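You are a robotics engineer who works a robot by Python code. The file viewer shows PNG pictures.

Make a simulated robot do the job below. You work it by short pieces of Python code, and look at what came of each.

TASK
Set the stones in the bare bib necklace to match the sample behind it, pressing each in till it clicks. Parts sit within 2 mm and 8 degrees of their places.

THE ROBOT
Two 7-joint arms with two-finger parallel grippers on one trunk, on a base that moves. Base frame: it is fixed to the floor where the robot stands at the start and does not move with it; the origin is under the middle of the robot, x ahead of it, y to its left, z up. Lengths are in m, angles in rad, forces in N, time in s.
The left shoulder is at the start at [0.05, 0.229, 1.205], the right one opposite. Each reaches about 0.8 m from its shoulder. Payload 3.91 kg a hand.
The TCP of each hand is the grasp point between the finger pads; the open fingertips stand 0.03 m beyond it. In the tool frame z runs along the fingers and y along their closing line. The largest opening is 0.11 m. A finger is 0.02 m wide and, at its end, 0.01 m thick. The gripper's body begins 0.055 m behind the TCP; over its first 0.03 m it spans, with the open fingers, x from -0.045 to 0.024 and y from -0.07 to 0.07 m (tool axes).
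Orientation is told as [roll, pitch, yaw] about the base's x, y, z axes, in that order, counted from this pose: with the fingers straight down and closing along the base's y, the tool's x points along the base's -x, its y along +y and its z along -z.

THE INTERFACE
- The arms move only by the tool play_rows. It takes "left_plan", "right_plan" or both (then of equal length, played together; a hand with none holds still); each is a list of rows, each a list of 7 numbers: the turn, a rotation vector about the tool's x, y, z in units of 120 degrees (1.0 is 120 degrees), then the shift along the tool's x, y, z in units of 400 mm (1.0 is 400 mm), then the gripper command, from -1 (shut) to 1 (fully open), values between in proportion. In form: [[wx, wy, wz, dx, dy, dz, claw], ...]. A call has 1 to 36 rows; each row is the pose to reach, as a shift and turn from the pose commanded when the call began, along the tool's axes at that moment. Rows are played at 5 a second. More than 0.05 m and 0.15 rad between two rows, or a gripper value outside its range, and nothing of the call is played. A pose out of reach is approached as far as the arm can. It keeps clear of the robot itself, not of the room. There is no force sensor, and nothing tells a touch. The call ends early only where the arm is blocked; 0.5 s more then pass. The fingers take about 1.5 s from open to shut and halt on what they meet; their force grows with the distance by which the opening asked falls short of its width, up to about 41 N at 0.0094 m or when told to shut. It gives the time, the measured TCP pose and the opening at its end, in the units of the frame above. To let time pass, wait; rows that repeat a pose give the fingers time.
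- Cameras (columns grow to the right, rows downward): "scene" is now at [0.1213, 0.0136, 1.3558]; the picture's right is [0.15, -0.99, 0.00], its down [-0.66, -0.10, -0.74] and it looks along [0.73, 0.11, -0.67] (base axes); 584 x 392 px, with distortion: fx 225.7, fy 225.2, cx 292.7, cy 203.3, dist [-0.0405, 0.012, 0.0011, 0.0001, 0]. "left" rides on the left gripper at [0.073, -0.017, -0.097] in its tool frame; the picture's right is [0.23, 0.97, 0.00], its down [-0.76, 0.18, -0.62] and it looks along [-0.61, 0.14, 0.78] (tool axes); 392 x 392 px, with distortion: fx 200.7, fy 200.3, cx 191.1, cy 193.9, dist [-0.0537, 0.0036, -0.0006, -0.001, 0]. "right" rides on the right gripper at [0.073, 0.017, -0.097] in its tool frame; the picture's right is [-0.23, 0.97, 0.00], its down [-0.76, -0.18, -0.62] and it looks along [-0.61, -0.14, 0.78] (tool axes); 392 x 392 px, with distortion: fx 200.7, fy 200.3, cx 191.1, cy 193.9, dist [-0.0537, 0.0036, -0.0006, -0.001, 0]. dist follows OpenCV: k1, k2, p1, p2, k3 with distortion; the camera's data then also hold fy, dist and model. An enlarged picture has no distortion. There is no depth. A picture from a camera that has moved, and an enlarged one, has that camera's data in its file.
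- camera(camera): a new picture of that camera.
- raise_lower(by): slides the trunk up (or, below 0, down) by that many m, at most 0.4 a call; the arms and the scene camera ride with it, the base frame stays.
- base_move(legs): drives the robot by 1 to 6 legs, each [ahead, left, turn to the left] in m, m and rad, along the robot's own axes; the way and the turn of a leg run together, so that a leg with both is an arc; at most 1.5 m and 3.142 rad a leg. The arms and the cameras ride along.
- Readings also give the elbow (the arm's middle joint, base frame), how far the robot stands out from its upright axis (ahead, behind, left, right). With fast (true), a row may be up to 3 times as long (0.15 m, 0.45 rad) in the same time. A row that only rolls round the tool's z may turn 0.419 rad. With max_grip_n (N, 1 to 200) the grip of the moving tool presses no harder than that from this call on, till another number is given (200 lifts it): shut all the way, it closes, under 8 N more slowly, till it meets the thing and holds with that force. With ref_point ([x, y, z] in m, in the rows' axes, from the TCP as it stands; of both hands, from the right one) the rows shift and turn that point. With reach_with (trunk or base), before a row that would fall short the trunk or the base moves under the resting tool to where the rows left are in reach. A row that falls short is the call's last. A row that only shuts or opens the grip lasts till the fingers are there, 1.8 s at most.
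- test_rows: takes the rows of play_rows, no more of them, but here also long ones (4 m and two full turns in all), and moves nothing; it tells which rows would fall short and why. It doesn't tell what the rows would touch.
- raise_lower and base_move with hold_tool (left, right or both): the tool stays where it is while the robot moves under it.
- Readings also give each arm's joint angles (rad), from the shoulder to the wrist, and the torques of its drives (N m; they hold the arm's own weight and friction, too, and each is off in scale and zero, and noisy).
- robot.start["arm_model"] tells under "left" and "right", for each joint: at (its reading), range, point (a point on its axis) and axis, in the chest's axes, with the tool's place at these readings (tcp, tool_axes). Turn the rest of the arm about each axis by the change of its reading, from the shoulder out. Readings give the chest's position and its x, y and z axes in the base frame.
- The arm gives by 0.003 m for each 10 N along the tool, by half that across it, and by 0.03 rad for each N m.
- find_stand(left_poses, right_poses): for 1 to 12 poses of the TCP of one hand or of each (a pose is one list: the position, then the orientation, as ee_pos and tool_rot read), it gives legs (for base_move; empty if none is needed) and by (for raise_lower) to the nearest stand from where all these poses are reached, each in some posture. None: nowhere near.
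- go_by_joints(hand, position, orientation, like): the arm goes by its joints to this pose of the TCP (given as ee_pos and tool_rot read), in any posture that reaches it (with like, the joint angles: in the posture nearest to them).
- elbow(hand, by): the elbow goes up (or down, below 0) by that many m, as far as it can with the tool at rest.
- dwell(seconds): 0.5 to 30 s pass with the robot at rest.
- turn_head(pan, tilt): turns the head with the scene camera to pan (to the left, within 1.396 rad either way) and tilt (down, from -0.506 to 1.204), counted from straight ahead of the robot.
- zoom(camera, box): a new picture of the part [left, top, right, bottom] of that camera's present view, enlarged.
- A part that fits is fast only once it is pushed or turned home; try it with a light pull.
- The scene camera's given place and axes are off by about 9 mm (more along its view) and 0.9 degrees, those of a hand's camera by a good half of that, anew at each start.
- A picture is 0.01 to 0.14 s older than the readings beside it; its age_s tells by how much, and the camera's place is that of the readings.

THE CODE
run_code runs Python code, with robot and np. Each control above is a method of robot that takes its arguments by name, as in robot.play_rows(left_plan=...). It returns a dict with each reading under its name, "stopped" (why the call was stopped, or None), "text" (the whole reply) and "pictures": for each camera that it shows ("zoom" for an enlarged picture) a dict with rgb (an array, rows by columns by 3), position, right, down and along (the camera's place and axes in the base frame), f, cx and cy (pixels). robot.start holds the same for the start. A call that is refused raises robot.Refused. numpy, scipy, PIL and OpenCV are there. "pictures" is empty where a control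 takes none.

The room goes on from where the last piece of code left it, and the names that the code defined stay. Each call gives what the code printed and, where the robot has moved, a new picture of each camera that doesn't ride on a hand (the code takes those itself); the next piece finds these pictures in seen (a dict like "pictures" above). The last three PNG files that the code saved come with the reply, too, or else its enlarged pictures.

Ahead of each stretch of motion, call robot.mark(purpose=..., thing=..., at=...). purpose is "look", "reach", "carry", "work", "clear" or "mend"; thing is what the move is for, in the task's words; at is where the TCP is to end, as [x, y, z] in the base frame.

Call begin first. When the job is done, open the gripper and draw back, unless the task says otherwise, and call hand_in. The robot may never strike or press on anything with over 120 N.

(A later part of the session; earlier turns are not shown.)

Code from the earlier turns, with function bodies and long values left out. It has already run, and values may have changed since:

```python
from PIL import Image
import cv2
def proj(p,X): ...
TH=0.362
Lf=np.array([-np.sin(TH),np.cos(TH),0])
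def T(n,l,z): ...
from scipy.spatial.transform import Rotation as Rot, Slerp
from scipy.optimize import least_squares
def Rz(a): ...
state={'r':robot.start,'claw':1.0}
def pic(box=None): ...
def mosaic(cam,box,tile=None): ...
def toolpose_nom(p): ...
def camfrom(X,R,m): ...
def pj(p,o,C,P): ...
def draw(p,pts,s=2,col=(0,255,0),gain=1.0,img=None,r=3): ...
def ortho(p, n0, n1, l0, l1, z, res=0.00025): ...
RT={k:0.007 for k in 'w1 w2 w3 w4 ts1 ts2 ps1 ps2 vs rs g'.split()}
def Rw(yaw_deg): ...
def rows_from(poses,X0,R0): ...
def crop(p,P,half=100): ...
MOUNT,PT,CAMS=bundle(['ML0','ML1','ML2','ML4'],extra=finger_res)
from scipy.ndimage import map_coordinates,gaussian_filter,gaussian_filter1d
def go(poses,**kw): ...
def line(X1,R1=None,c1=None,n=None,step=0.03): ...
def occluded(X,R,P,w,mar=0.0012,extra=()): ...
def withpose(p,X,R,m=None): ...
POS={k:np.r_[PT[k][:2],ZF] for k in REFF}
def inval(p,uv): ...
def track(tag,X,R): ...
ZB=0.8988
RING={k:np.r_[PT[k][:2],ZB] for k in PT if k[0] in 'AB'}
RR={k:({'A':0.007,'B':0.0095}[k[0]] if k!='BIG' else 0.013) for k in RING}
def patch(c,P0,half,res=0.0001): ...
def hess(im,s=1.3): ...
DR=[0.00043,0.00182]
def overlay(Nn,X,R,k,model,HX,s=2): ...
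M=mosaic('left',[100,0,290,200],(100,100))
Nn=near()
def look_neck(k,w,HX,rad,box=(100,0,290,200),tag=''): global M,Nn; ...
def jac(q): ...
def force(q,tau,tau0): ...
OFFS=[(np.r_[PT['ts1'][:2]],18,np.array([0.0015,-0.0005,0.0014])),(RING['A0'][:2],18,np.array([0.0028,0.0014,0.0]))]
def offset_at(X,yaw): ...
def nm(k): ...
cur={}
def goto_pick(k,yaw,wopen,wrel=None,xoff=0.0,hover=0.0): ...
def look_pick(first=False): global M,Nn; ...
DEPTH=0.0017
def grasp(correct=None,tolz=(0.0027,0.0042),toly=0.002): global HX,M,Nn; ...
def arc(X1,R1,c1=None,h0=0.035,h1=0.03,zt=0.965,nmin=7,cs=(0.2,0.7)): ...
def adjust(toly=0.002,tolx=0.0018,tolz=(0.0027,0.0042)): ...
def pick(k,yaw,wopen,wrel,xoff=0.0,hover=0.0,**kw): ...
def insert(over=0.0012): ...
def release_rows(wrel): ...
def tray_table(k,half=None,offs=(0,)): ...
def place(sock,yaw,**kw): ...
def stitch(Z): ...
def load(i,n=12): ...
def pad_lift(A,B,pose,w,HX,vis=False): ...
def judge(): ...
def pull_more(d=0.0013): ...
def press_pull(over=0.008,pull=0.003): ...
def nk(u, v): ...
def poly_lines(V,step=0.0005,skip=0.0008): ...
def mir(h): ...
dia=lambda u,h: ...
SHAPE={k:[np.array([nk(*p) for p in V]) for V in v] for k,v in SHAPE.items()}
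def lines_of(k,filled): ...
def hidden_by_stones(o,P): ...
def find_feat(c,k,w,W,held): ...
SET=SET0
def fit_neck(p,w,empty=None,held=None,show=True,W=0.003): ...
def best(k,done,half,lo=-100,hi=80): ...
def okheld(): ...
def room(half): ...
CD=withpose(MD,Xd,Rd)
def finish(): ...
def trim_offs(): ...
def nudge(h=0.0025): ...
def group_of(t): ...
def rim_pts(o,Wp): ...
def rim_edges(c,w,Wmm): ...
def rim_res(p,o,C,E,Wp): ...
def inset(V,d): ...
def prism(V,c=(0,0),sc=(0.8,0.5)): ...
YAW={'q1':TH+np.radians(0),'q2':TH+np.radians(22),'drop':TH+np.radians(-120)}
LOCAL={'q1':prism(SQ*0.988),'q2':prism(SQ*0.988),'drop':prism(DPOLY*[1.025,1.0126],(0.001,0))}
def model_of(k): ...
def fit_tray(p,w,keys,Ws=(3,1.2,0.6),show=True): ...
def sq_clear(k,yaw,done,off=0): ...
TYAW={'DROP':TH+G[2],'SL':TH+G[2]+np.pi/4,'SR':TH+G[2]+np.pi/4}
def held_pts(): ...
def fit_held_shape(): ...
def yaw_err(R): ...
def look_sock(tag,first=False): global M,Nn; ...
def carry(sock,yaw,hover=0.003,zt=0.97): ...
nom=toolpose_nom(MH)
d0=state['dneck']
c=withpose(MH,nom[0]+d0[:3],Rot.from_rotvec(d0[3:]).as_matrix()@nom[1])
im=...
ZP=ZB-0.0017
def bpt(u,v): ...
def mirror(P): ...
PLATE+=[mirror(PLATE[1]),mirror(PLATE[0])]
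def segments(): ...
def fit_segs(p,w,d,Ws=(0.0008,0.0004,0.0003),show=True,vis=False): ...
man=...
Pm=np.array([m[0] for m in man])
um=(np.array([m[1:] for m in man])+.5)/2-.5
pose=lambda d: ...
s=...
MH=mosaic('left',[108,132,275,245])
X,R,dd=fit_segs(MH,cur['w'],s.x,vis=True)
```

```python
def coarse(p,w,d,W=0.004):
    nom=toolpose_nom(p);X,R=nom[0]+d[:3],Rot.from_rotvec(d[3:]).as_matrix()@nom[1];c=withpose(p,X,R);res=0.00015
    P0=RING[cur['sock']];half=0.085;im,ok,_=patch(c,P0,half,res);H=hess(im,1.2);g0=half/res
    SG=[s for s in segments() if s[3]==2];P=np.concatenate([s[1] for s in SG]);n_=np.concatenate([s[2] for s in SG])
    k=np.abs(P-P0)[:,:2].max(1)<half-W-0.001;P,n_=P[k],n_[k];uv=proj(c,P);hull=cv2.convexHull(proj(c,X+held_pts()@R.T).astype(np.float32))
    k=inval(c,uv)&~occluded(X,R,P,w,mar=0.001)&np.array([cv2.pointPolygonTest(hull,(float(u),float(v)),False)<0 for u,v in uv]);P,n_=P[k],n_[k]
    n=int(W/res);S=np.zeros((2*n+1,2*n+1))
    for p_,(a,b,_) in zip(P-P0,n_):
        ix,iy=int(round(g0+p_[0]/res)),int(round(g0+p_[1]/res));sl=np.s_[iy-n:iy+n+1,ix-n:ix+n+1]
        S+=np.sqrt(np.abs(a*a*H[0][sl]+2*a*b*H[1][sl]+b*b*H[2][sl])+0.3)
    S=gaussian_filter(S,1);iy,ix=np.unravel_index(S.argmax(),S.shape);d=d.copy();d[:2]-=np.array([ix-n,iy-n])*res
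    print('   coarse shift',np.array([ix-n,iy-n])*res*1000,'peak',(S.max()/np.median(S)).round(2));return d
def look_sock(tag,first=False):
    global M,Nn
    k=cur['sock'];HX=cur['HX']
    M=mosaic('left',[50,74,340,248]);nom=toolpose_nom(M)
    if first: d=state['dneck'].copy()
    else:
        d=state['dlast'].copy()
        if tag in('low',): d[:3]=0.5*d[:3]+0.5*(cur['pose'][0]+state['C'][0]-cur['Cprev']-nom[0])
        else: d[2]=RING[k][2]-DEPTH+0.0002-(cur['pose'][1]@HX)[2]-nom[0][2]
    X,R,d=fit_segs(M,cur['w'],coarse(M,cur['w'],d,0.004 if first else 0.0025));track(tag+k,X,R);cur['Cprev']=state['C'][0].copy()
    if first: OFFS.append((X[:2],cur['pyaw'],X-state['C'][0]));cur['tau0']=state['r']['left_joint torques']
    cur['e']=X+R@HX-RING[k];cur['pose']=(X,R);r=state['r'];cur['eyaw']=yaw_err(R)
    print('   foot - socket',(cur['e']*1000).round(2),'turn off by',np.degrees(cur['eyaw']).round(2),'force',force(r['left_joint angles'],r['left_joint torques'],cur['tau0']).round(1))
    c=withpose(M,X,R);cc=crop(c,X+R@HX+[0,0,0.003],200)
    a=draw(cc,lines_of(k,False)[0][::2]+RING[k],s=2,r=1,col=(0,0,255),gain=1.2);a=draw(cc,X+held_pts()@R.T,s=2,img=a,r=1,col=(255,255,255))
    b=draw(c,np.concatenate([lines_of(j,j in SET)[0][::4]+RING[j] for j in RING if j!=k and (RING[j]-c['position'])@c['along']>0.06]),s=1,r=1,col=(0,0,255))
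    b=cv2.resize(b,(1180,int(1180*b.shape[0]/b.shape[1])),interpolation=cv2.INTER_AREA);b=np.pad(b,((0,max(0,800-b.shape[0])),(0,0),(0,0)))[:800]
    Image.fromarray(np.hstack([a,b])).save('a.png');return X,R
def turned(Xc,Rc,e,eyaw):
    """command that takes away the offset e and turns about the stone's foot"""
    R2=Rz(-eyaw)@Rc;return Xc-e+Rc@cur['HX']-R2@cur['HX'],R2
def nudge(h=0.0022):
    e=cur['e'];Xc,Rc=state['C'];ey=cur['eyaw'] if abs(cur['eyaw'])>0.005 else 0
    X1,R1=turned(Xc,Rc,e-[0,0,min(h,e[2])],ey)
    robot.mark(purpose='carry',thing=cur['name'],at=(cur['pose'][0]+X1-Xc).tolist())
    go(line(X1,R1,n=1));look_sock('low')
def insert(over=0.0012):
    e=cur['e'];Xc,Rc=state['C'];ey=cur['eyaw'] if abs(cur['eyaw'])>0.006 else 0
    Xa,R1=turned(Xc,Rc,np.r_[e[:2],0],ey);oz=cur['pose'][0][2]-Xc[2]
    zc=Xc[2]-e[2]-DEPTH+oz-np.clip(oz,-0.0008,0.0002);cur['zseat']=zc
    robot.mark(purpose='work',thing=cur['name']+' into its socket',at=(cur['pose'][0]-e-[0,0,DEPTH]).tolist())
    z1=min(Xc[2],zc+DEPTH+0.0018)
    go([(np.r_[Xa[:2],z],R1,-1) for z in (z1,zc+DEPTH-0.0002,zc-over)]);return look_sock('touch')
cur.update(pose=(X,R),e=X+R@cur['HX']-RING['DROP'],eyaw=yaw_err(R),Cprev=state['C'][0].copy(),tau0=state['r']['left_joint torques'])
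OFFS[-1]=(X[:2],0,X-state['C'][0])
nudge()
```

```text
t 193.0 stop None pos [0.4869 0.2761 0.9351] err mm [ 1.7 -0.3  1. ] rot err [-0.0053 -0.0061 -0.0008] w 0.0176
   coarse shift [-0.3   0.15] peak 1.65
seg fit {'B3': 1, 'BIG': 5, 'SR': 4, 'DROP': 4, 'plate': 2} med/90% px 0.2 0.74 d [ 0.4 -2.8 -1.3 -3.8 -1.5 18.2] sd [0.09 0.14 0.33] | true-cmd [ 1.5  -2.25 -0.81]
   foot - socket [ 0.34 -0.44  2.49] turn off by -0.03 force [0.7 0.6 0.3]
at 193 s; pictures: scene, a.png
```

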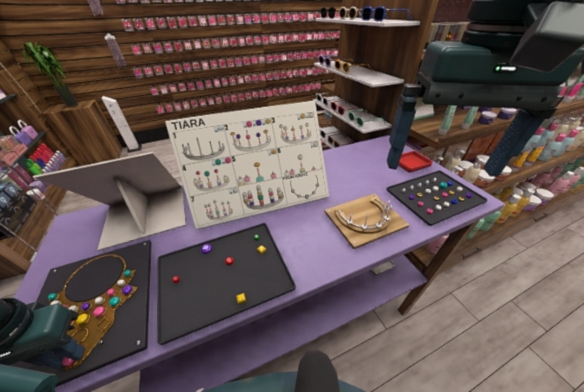

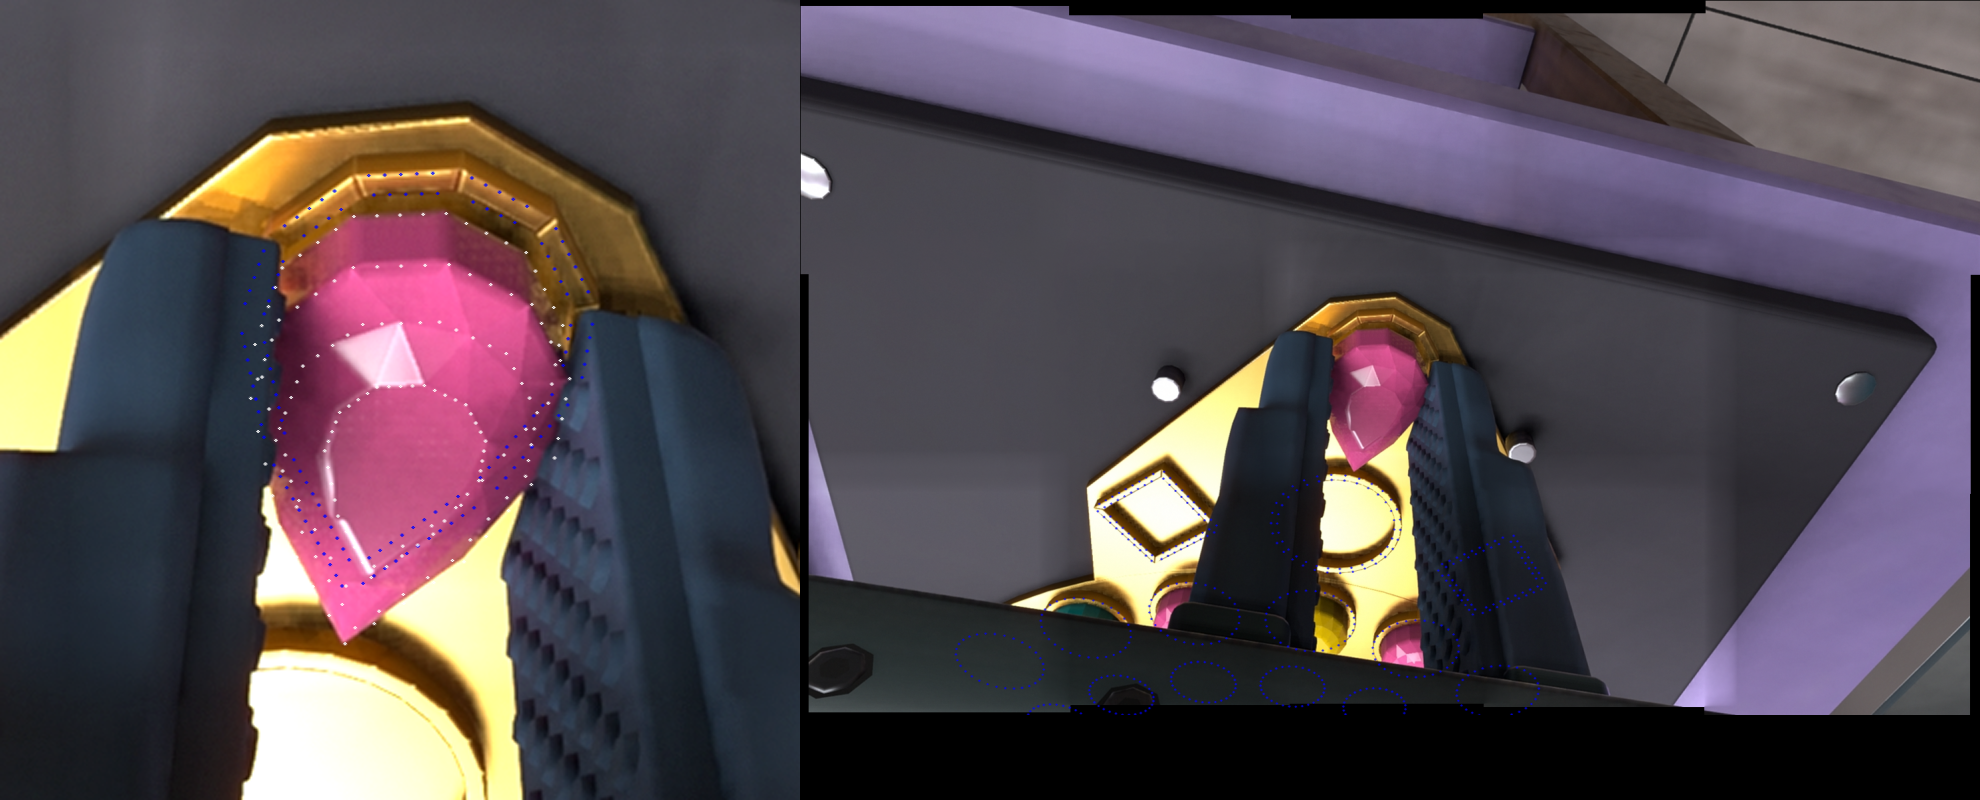

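```python
X,R=insert()
```

```text
t 193.8 stop None pos [0.4865 0.2777 0.9305] err mm [1.6 0.9 1.8] rot err [-0.0046 -0.008  -0.0008] w 0.0176
   coarse shift [-0.3  -0.15] peak 1.71
seg fit {'BIG': 5, 'SR': 4, 'DROP': 2, 'plate': 3} med/90% px 0.25 0.7 d [ 0.9 -2.7 -0.9 -0.7 -0.2 17.7] sd [0.12 0.21 0.29] | true-cmd [ 1.51 -2.26  0.45]
   foot - socket [ 0.05  0.15 -1.65] turn off by -0.06 force [ 1.  -1.  -6.3]
at 194 s; pictures: scene, a.png
```

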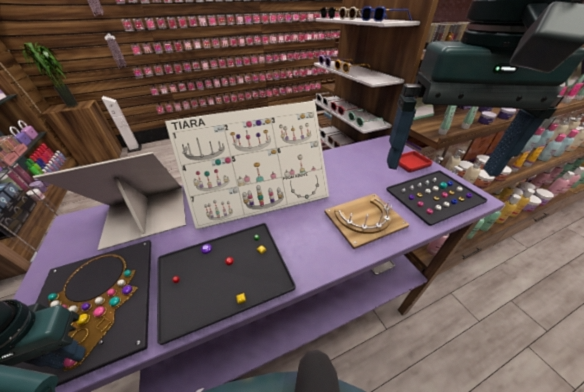

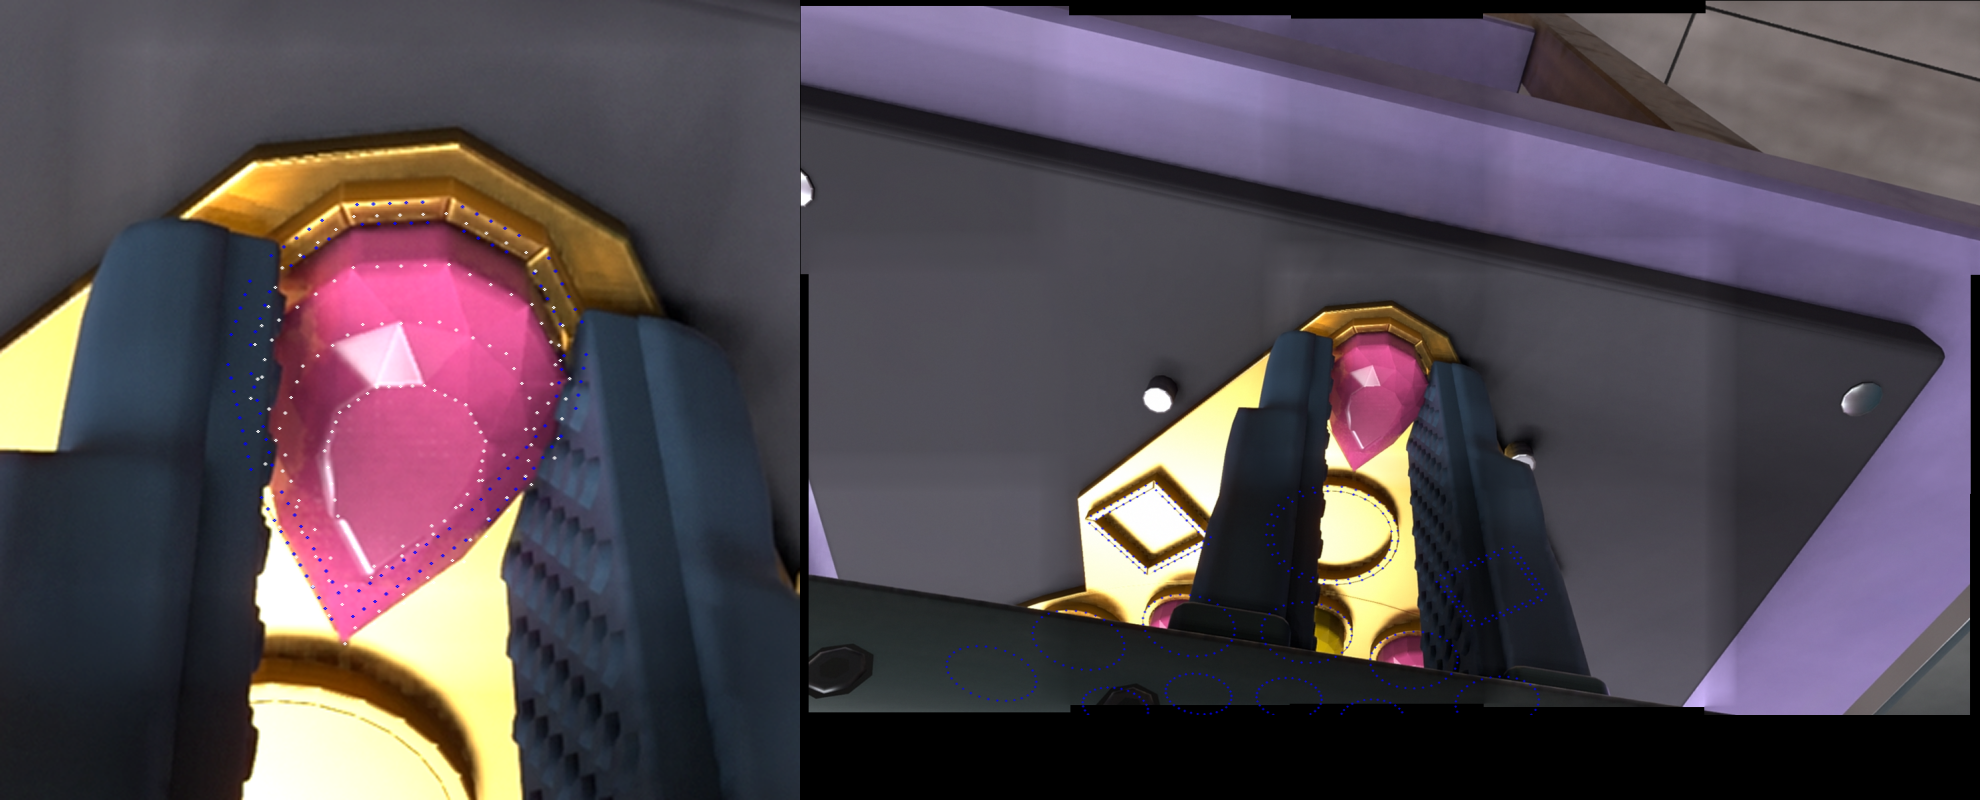

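```python
def judge():
    M0,pose0,e0=cur['touch']
    def small(m,s=0.6): return dict({k:m[k] for k in('position','right','down','along')},f=m['f']*s,cx=(m['cx']+.5)*s-.5,cy=(m['cy']+.5)*s-.5,rgb=cv2.resize(m['rgb'],None,fx=s,fy=s,interpolation=cv2.INTER_AREA))
    A,B=small(M0),small(M)
    mv,d,sd=pad_lift(A,B,pose0,cur['w'],cur['HX']);rel=cur['e'][2]-e0[2]
    print('   PULL: rise against the pad',(mv*1000).round(2),'sd',(sd[2]*1000).round(2),'against the necklace',(rel*1000).round(2))
    g=lambda m:cv2.cvtColor(m['rgb'],cv2.COLOR_RGB2GRAY)
    if A['rgb'].shape==B['rgb'].shape: Image.fromarray((255*(np.dstack([g(A),g(B),g(B)])/255.)**0.6).astype(np.uint8)).save('b.png')
    cur['lift']=mv[2];cur['fast']=mv[2]>0.0007 and rel<0.35*mv[2]+0.0001
    print('   FAST' if cur['fast'] else '   NOT PROVEN')
    if cur['fast']: SET[cur['sock']]=cur['k']
press_pull()
```

```text
t 195.3 stop None pos [0.486  0.2773 0.9319] err mm [ 1.1  0.5 -1. ] rot err [-0.006  -0.0042 -0.0007] w 0.0176
   coarse shift [0.15 0.15] peak 1.66
seg fit {'BIG': 5, 'SR': 4, 'DROP': 2, 'plate': 2} med/90% px 0.21 0.61 d [ 0.2 -3.2 -1.7  2.9 -2.4 18.6] sd [0.12 0.22 0.33] | true-cmd [ 1.34 -2.45 -3.28]
   foot - socket [-0.18  0.02 -1.18] turn off by -0.05 force [ 0.9 -0.2  0.8]
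   PULL: rise against the pad [-0.11 -0.2   1.74] sd 0.09 against the necklace 0.47
   FAST
at 195 s; pictures: scene, a.png, b.png
```

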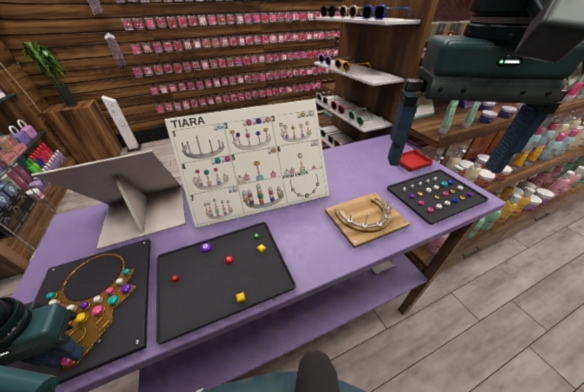

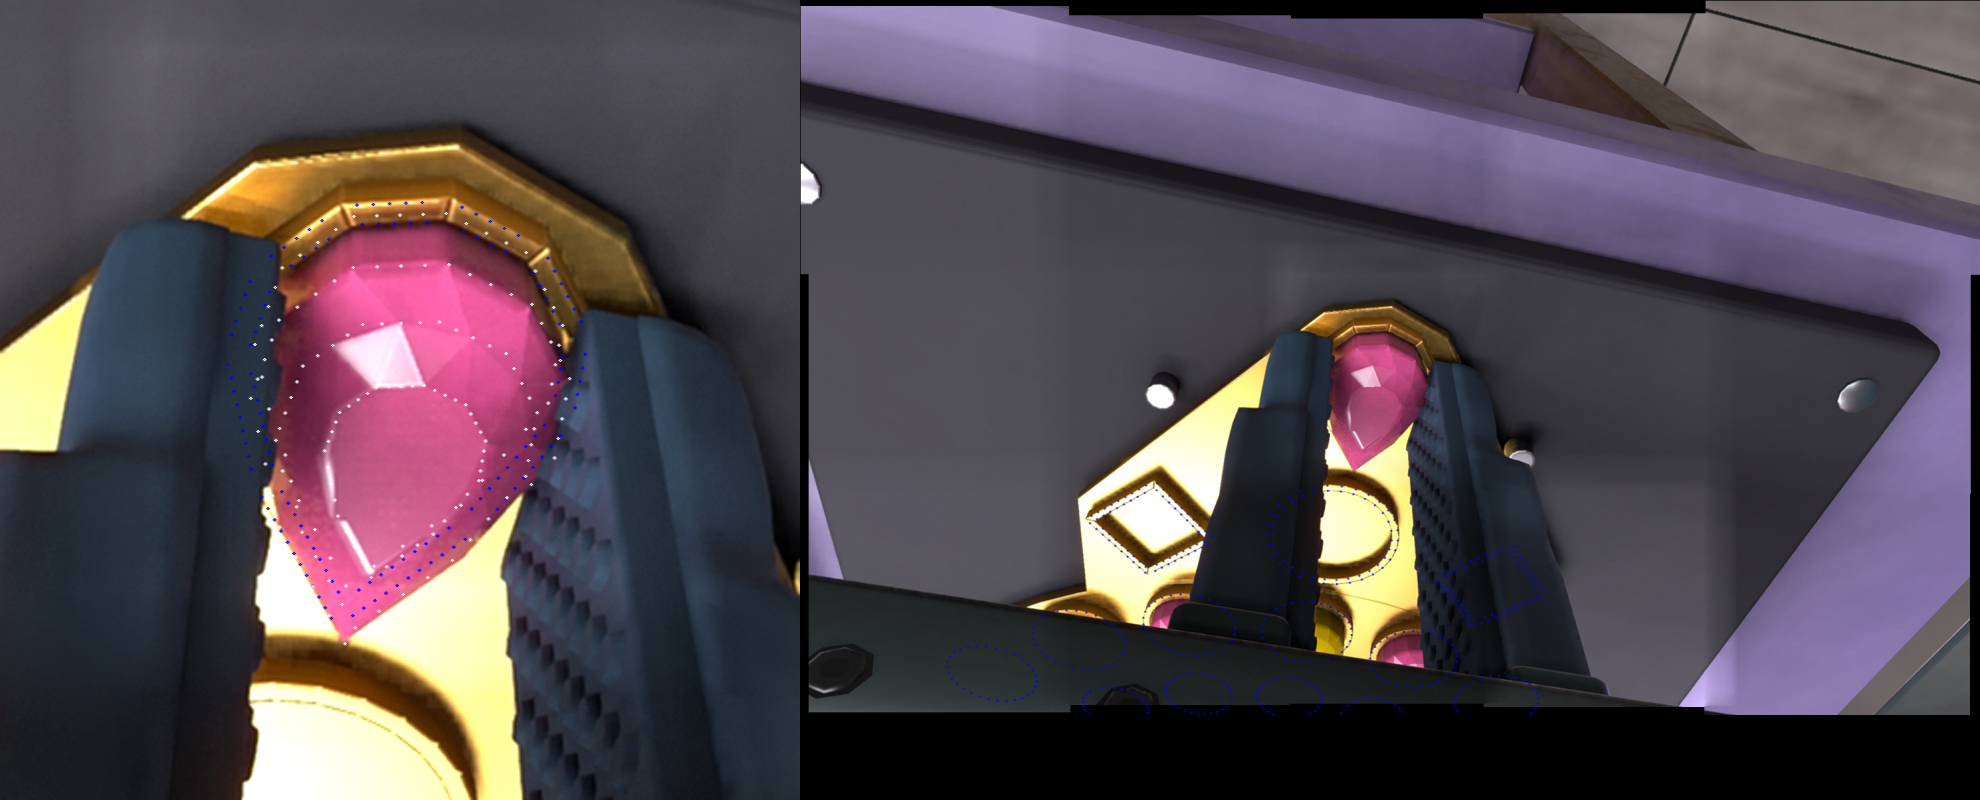

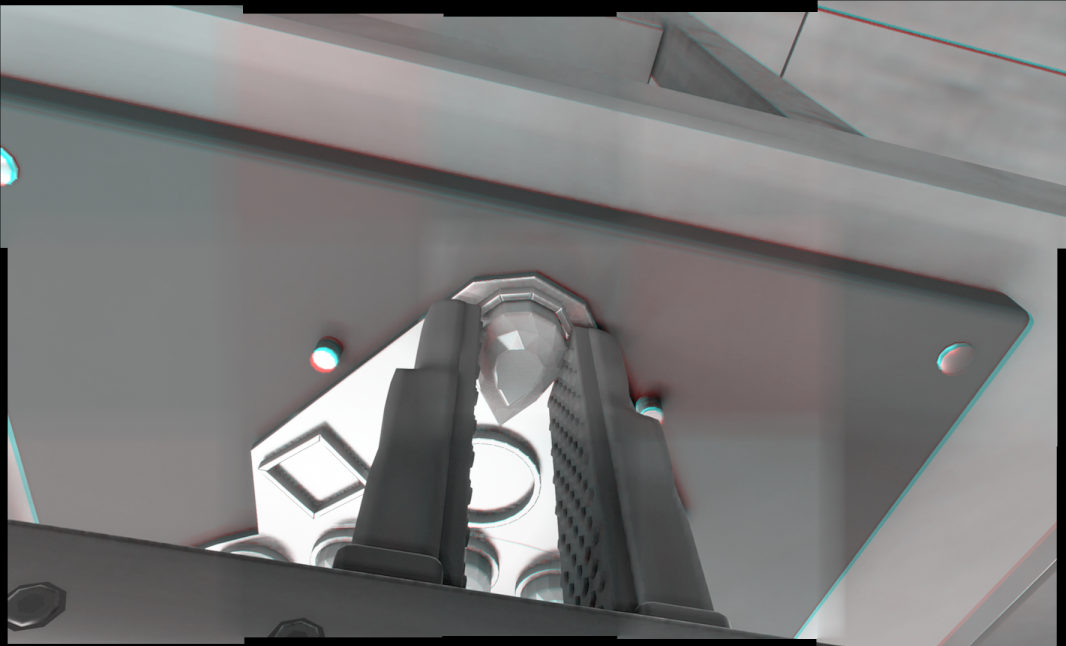

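```python
def predict(sock):
    d=state['dlast'].copy();ref=RING[cur['sock']];sh=np.cross([0,0,d[5]],RING[sock]-ref)
    state['dneck']=np.r_[d[:2]+sh[:2],-0.001,0,0,d[5]]
    o=np.r_[(cur['pose'][0]-state['C'][0])[:2]+sh[:2],-0.0007]
    OFFS[:]=[x for x in OFFS if x[0]@Lf[:2]<-0.03]+[(RING[sock][:2],0,o)];print('expected offset',o*1000)
def offset_at(X,yaw):
    side=X[:2]@Lf[:2]<-0.03;O=[o for o in OFFS if (o[0]@Lf[:2]<-0.03)==side]
    w=np.array([1/(0.03**2+np.sum((p-X[:2])**2)+(0.08*np.radians(y-yaw))**2)**1.5 for p,y,o in O])
    return (w[:,None]*np.array([o for p,y,o in O])).sum(0)/w.sum()
predict('BIG')
if pick('vL',0,0.034,0.024) and okheld(): carry('BIG',0,hover=0.0035)
```

```text
expected offset [ 1.0798 -1.755  -0.7   ]
t 196.2 stop None pos [0.4871 0.277  0.9303] err mm [2.2 0.2 0.6] rot err [-0.0002 -0.0085  0.0012] w 0.0238
t 199.5 stop None pos [0.7261 0.0936 0.9187] err mm [-0.4  1.1  2. ] rot err [-0.0042 -0.0059 -0.003 ] w 0.0336
tray fit: stones 4 walls [(0, -0.1), (2, 0.5)] med 0.22 d [ 0.1 -0.7 -0.6  3.7  0.4 -0.1] sd [0.05 0.05 0.05] | true-cmd [-0.01  0.91  1.07] [ 0.  -5.1 -3.2]
   foot in tool frame [-0.78 -0.77 34.25]
t 199.8 stop None pos [0.7282 0.0927 0.9172] err mm [0.7 0.6 1.4] rot err [-0.0049 -0.004  -0.003 ] w 0.0336
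tray fit: stones 4 walls [(0, -0.1), (2, 0.6)] med 0.21 d [-0.1 -0.7 -1.1  3.  -0.4  0.3] sd [0.05 0.05 0.05] | true-cmd [-0.02  0.43  0.58] [ 0.3 -4.1 -3.6]
   foot in tool frame [-0.21  0.43 32.91]
t 200.6 stop None pos [0.7282 0.0926 0.9172] err mm [0.7 0.5 1.4] rot err [-0.0049 -0.004  -0.003 ] w 0.024
tray fit: stones 3 walls [(0, -0.0), (2, 0.5)] med 0.22 d [ 0.  -0.7 -1.2  1.8 -0.5  0.8] sd [0.05 0.06 0.06] | true-cmd [0.06 0.41 0.61] [-0.9 -4.3 -3.1]
held [-0.09  0.16 32.94] n 213 med px 0.51
t 203.8 stop None pos [0.5255 0.2895 0.9345] err mm [ 3.  -0.5 -0.3] rot err [-0.0037 -0.0014 -0.004 ] w 0.024
   coarse shift [ 0.3  -0.15] peak 2.06
seg fit {'A3': 3, 'A4': 2, 'A6': 1, 'B2': 1, 'B3': 3, 'B4': 1, 'B5': 5, 'B6': 4, 'BIG': 3, 'SL': 3, 'SR': 4, 'DROP': 5, 'plate': 9} med/90% px 0.35 0.92 d [-0.4 -2.6 -1.1  5.  -2.3 17.5] sd [0.06 0.07 0.11] | true-cmd [ 2.29 -2.43 -1.17]
   foot - socket [ 1.37 -0.6   3.03] turn off by 0.0 force [0. 0. 0.]
at 204 s; pictures: scene, g.png, a.png
```

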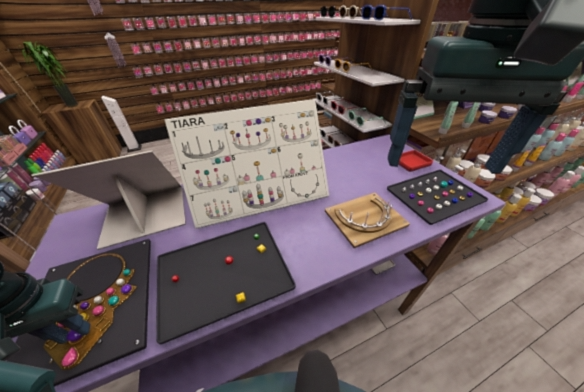

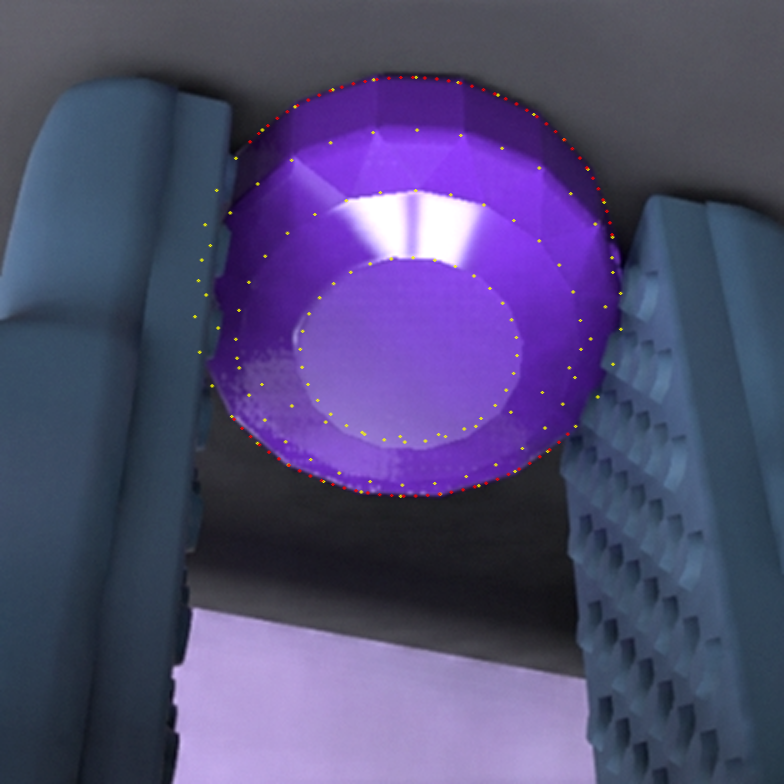

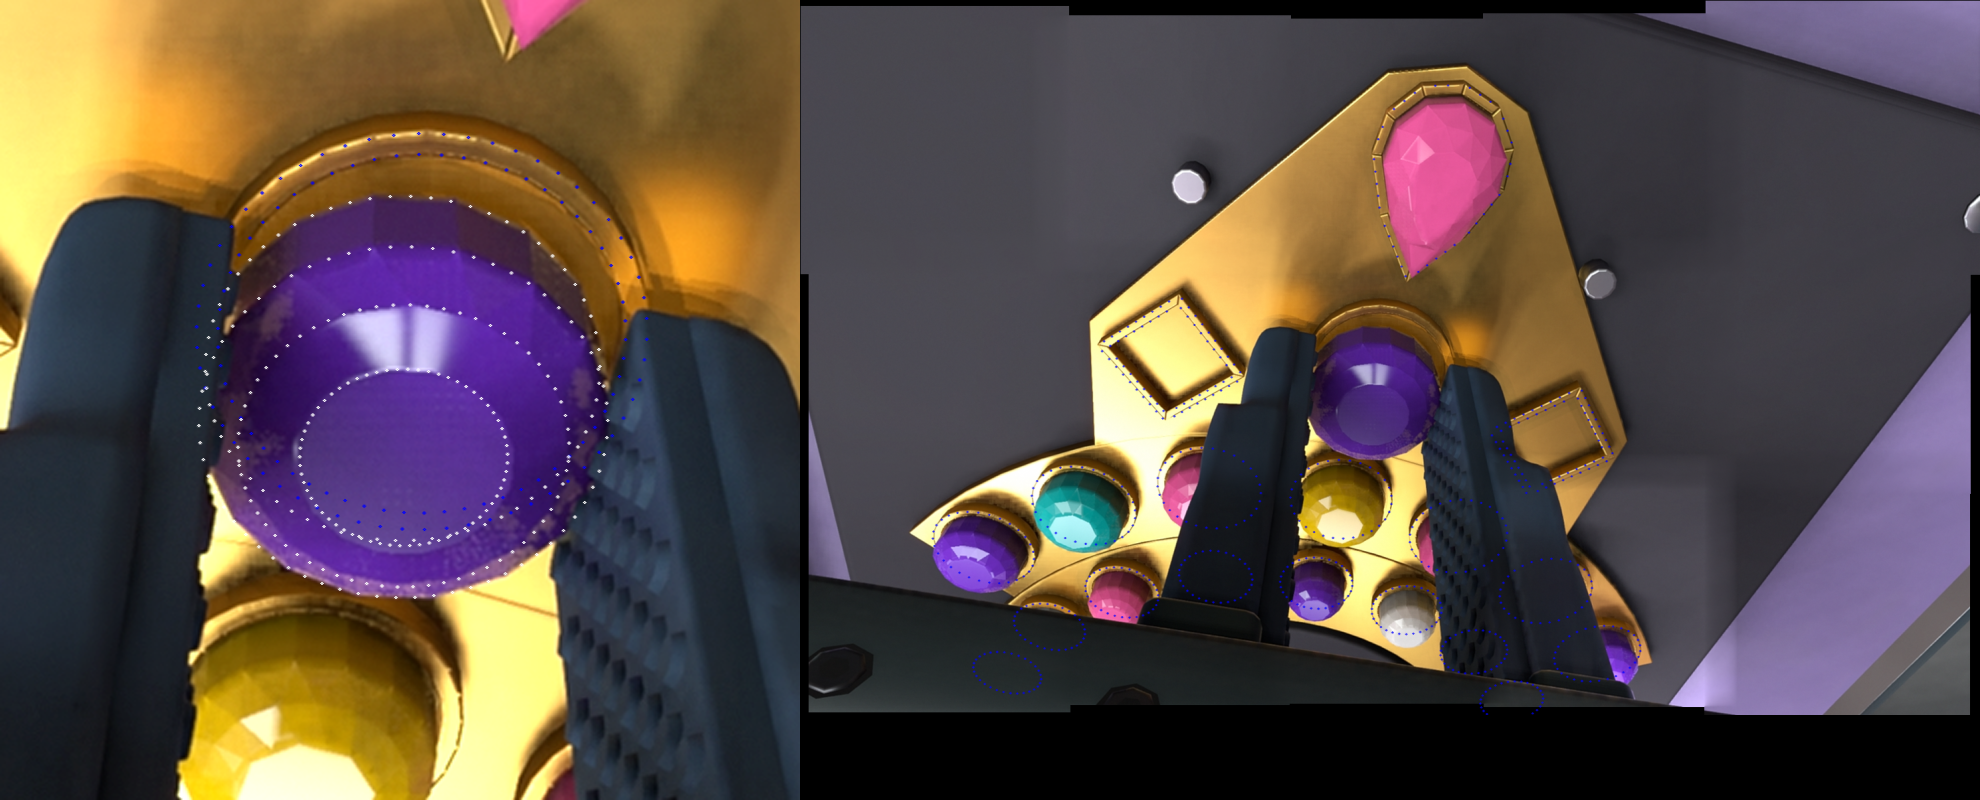

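```python
import inspect
finish()
```

```text
t 204.6 stop None pos [0.5243 0.2897 0.9312] err mm [ 3.2 -0.9  2.7] rot err [-0.0029 -0.0064 -0.003 ] w 0.024
   coarse shift [-0.3  -0.45] peak 1.69
seg fit {'A3': 2, 'A4': 2, 'B2': 1, 'B3': 3, 'B4': 1, 'B5': 5, 'B6': 3, 'BIG': 3, 'SL': 3, 'SR': 4, 'DROP': 5, 'plate': 11} med/90% px 0.4 1.04 d [-0.1 -2.  -1.9  3.2 -1.  18.4] sd [0.06 0.06 0.11] | true-cmd [ 2.24 -2.48  0.48]
   foot - socket [ 0.05 -0.12 -1.62] turn off by 0.0 force [ 0.3  0.1 -9.3]
t 206.1 stop None pos [0.5231 0.2896 0.9321] err mm [ 2.  -1.  -0.6] rot err [-0.0055 -0.0053 -0.003 ] w 0.024
   coarse shift [-0.45  0.45] peak 1.67
seg fit {'A3': 2, 'A4': 3, 'B2': 1, 'B3': 3, 'B4': 1, 'B5': 5, 'B6': 3, 'BIG': 3, 'SL': 3, 'SR': 4, 'DROP': 5, 'plate': 12} med/90% px 0.43 1.1 d [ 0.3 -2.6 -2.4  8.7 -2.8 19.5] sd [0.06 0.06 0.11] | true-cmd [ 2.18 -2.61 -3.7 ]
   foot - socket [ 0.   -0.1  -1.59] turn off by 0.0 force [-1.   0.9 -0.1]
   PULL: rise against the pad [-0.28 -0.3   1.29] sd 0.12 against the necklace 0.03
   FAST
at 206 s; pictures: scene, a.png, b.png
```

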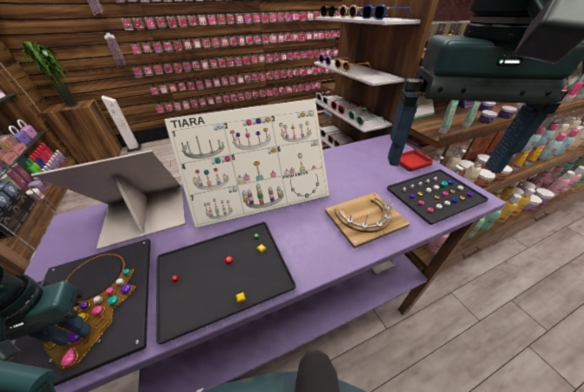

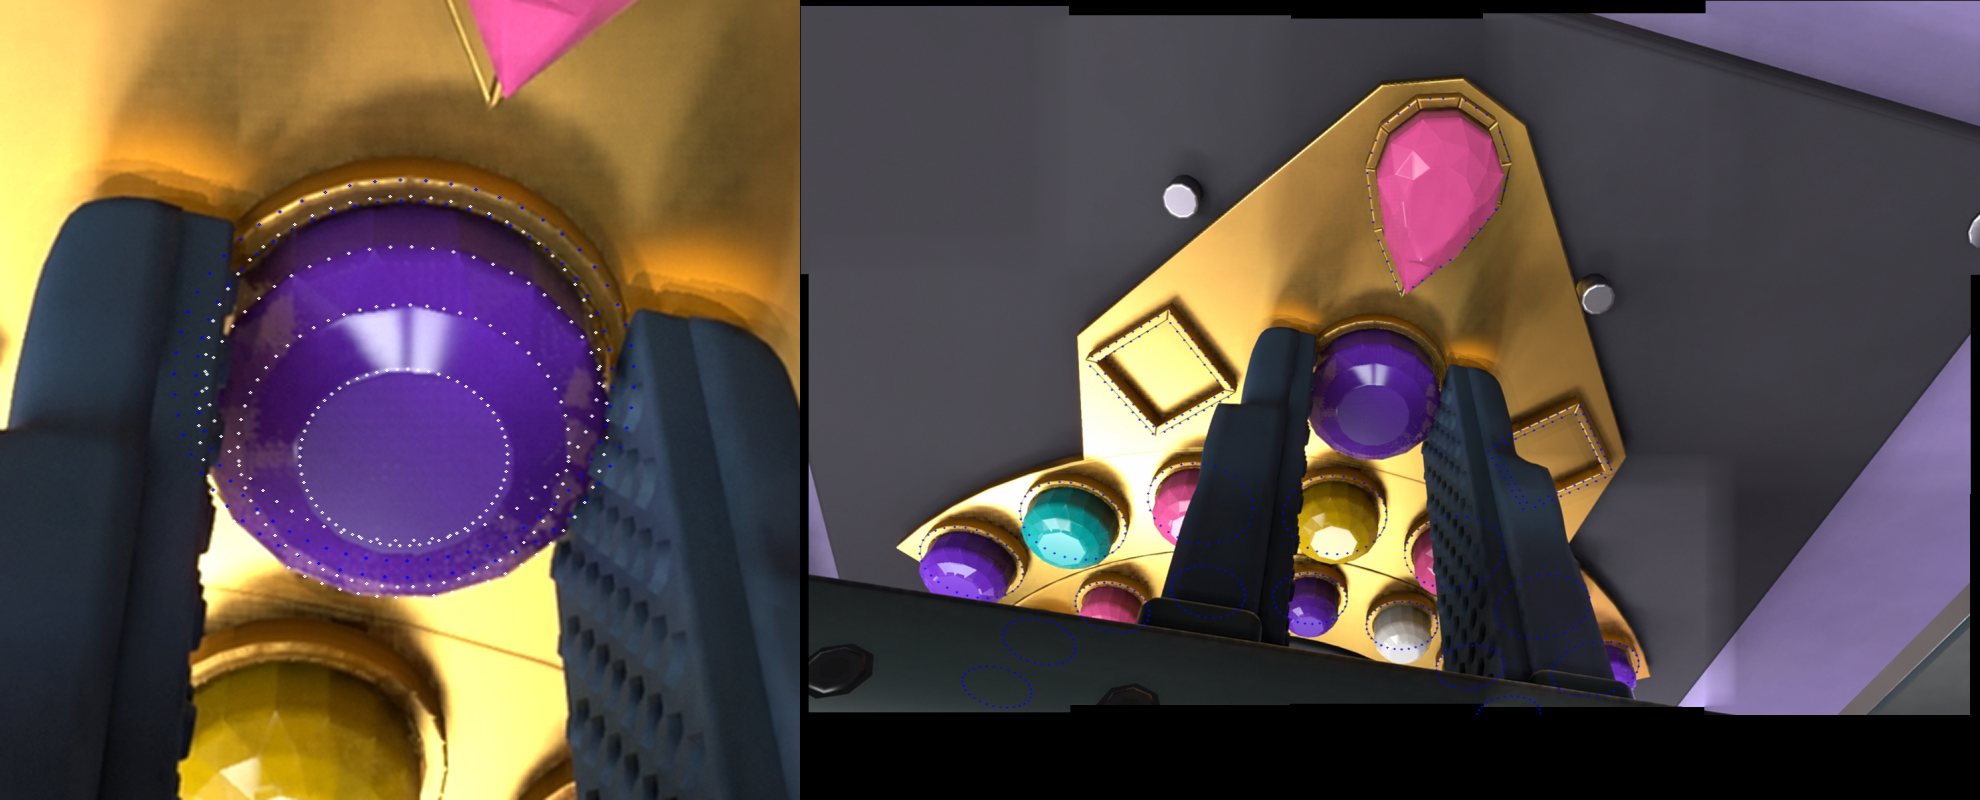

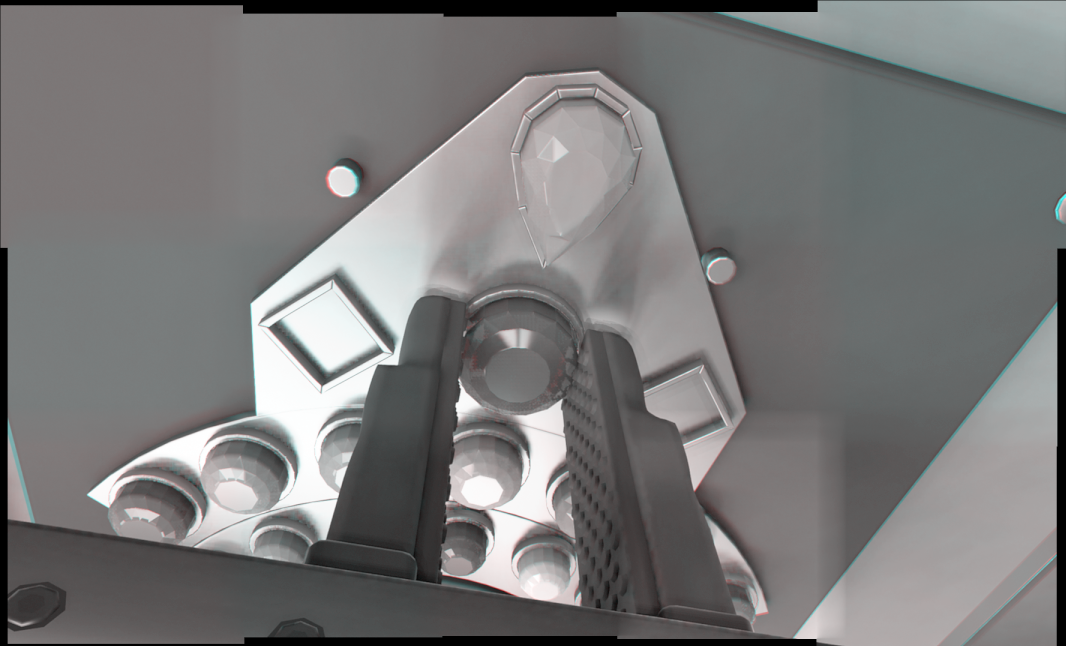

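```python
predict('SR')
print(np.degrees(YAW['q2']-TH), np.degrees(YAW['q1']-TH), POS['q2'], POS['q1'])
print(np.ptp(LOCAL['q2'],axis=0))
goto_pick('q2', float(np.degrees(YAW['q2']-TH)), 0.025, wrel=0.030, xoff=0.0)
```

```text
expected offset [ 2.8663 -2.204  -0.7   ]
21.412451457929063 -1.9456065657568993 [ 0.7163 -0.0512  0.8835] [ 0.5884 -0.0132  0.8835]
[0.0168 0.0168 0.01  ]
t 207.0 stop None pos [0.5233 0.289  0.9301] err mm [ 2.2 -1.6  0.6] rot err [-0.0001 -0.0054 -0.003 ] w 0.0299
t 211.0 stop None pos [ 0.7176 -0.0525  0.9172] err mm [ 2.3 -0.8  1. ] rot err [-0.0022 -0.0006  0.0013] w 0.0259
tray fit: stones 3 walls [] med 0.15 d [ 0.1  0.2  0.3 -1.4  0.9 -0.1] sd [0.11 0.1  0.18] | true-cmd [2.24 0.03 0.29] [-4.  -0.2  0.3]
   foot in tool frame [ 0.54  1.31 32.94]
at 211 s; pictures: scene, a.png
```

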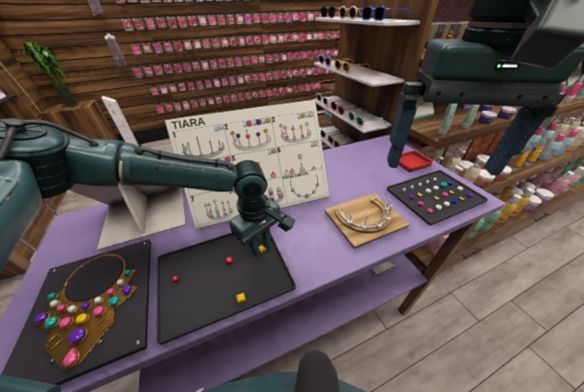

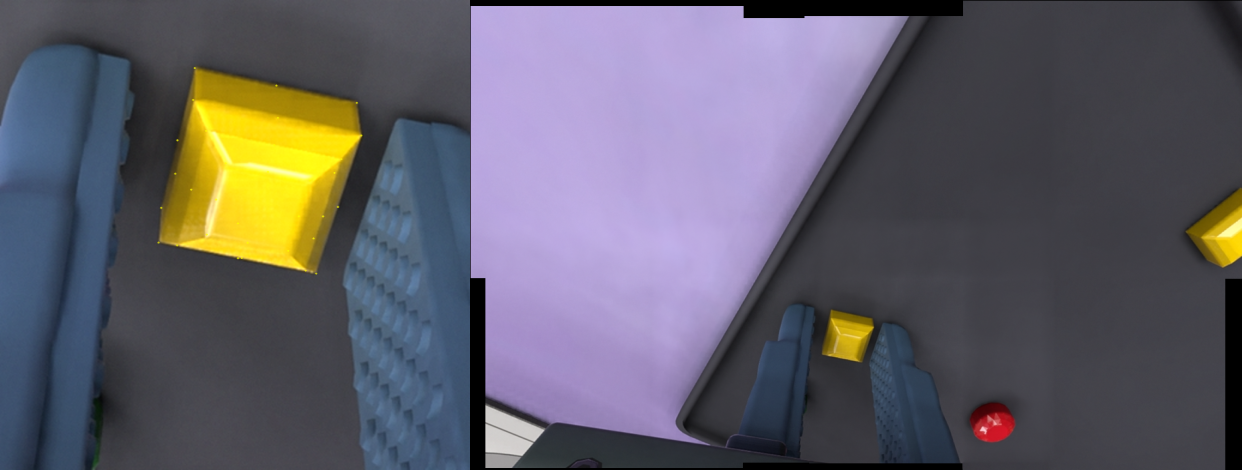

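```python
if adjust(toly=0.0015):
    grasp(correct=False); fit_held_shape(); print(cur['w'], okheld())
```

```text
t 211.8 stop None pos [ 0.7176 -0.0525  0.9171] err mm [ 2.3 -0.8  0.9] rot err [-0.0022 -0.0006  0.0013] w 0.0153
tray fit: stones 2 walls [] med 0.1 d [-0.1  0.2  0.1 -0.   0.8 -0.9] sd [0.16 0.17 0.21] | true-cmd [2.12 0.04 0.02] [-2.7 -0.3 -0.6]
held [ 0.65 -0.   32.67] turned by -0.15 deg; axis in tool -179.89 n 87 med px 0.05
0.0153 True
at 212 s; pictures: scene, g.png
```

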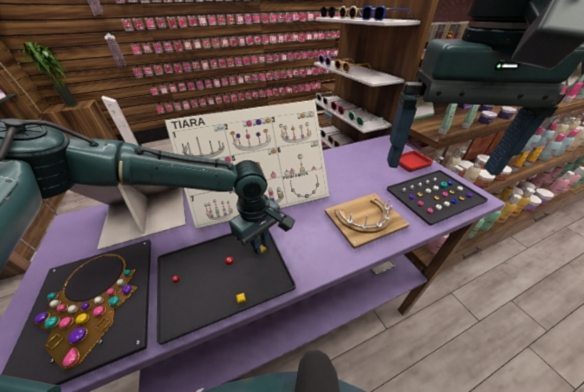

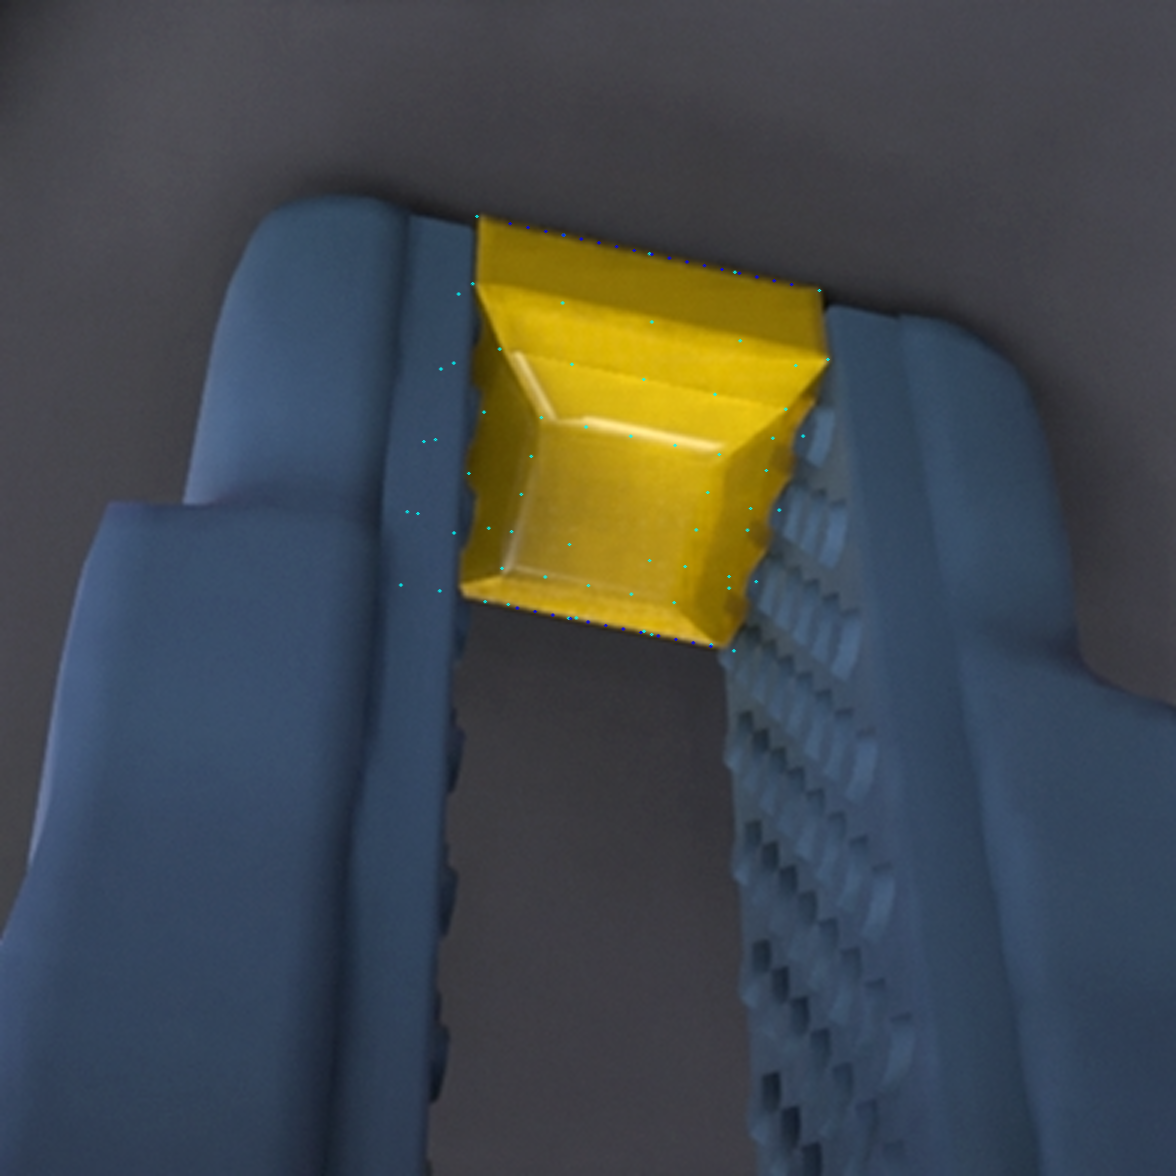

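```python
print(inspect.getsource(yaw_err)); print(TYAW, np.degrees(yaw_err(Rw(45))), np.degrees(state['dneck'][5]))
carry('SR',45,hover=0.004)
```

```text
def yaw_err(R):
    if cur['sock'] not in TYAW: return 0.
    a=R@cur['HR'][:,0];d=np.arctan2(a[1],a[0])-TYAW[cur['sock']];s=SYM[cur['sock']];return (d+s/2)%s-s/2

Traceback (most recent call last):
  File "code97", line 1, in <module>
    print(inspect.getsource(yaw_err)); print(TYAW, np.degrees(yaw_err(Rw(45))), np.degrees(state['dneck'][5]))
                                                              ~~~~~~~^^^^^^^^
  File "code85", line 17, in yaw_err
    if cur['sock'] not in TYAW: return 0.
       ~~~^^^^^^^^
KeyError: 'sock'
at 212 s; pictures: none, as the robot has not moved
```

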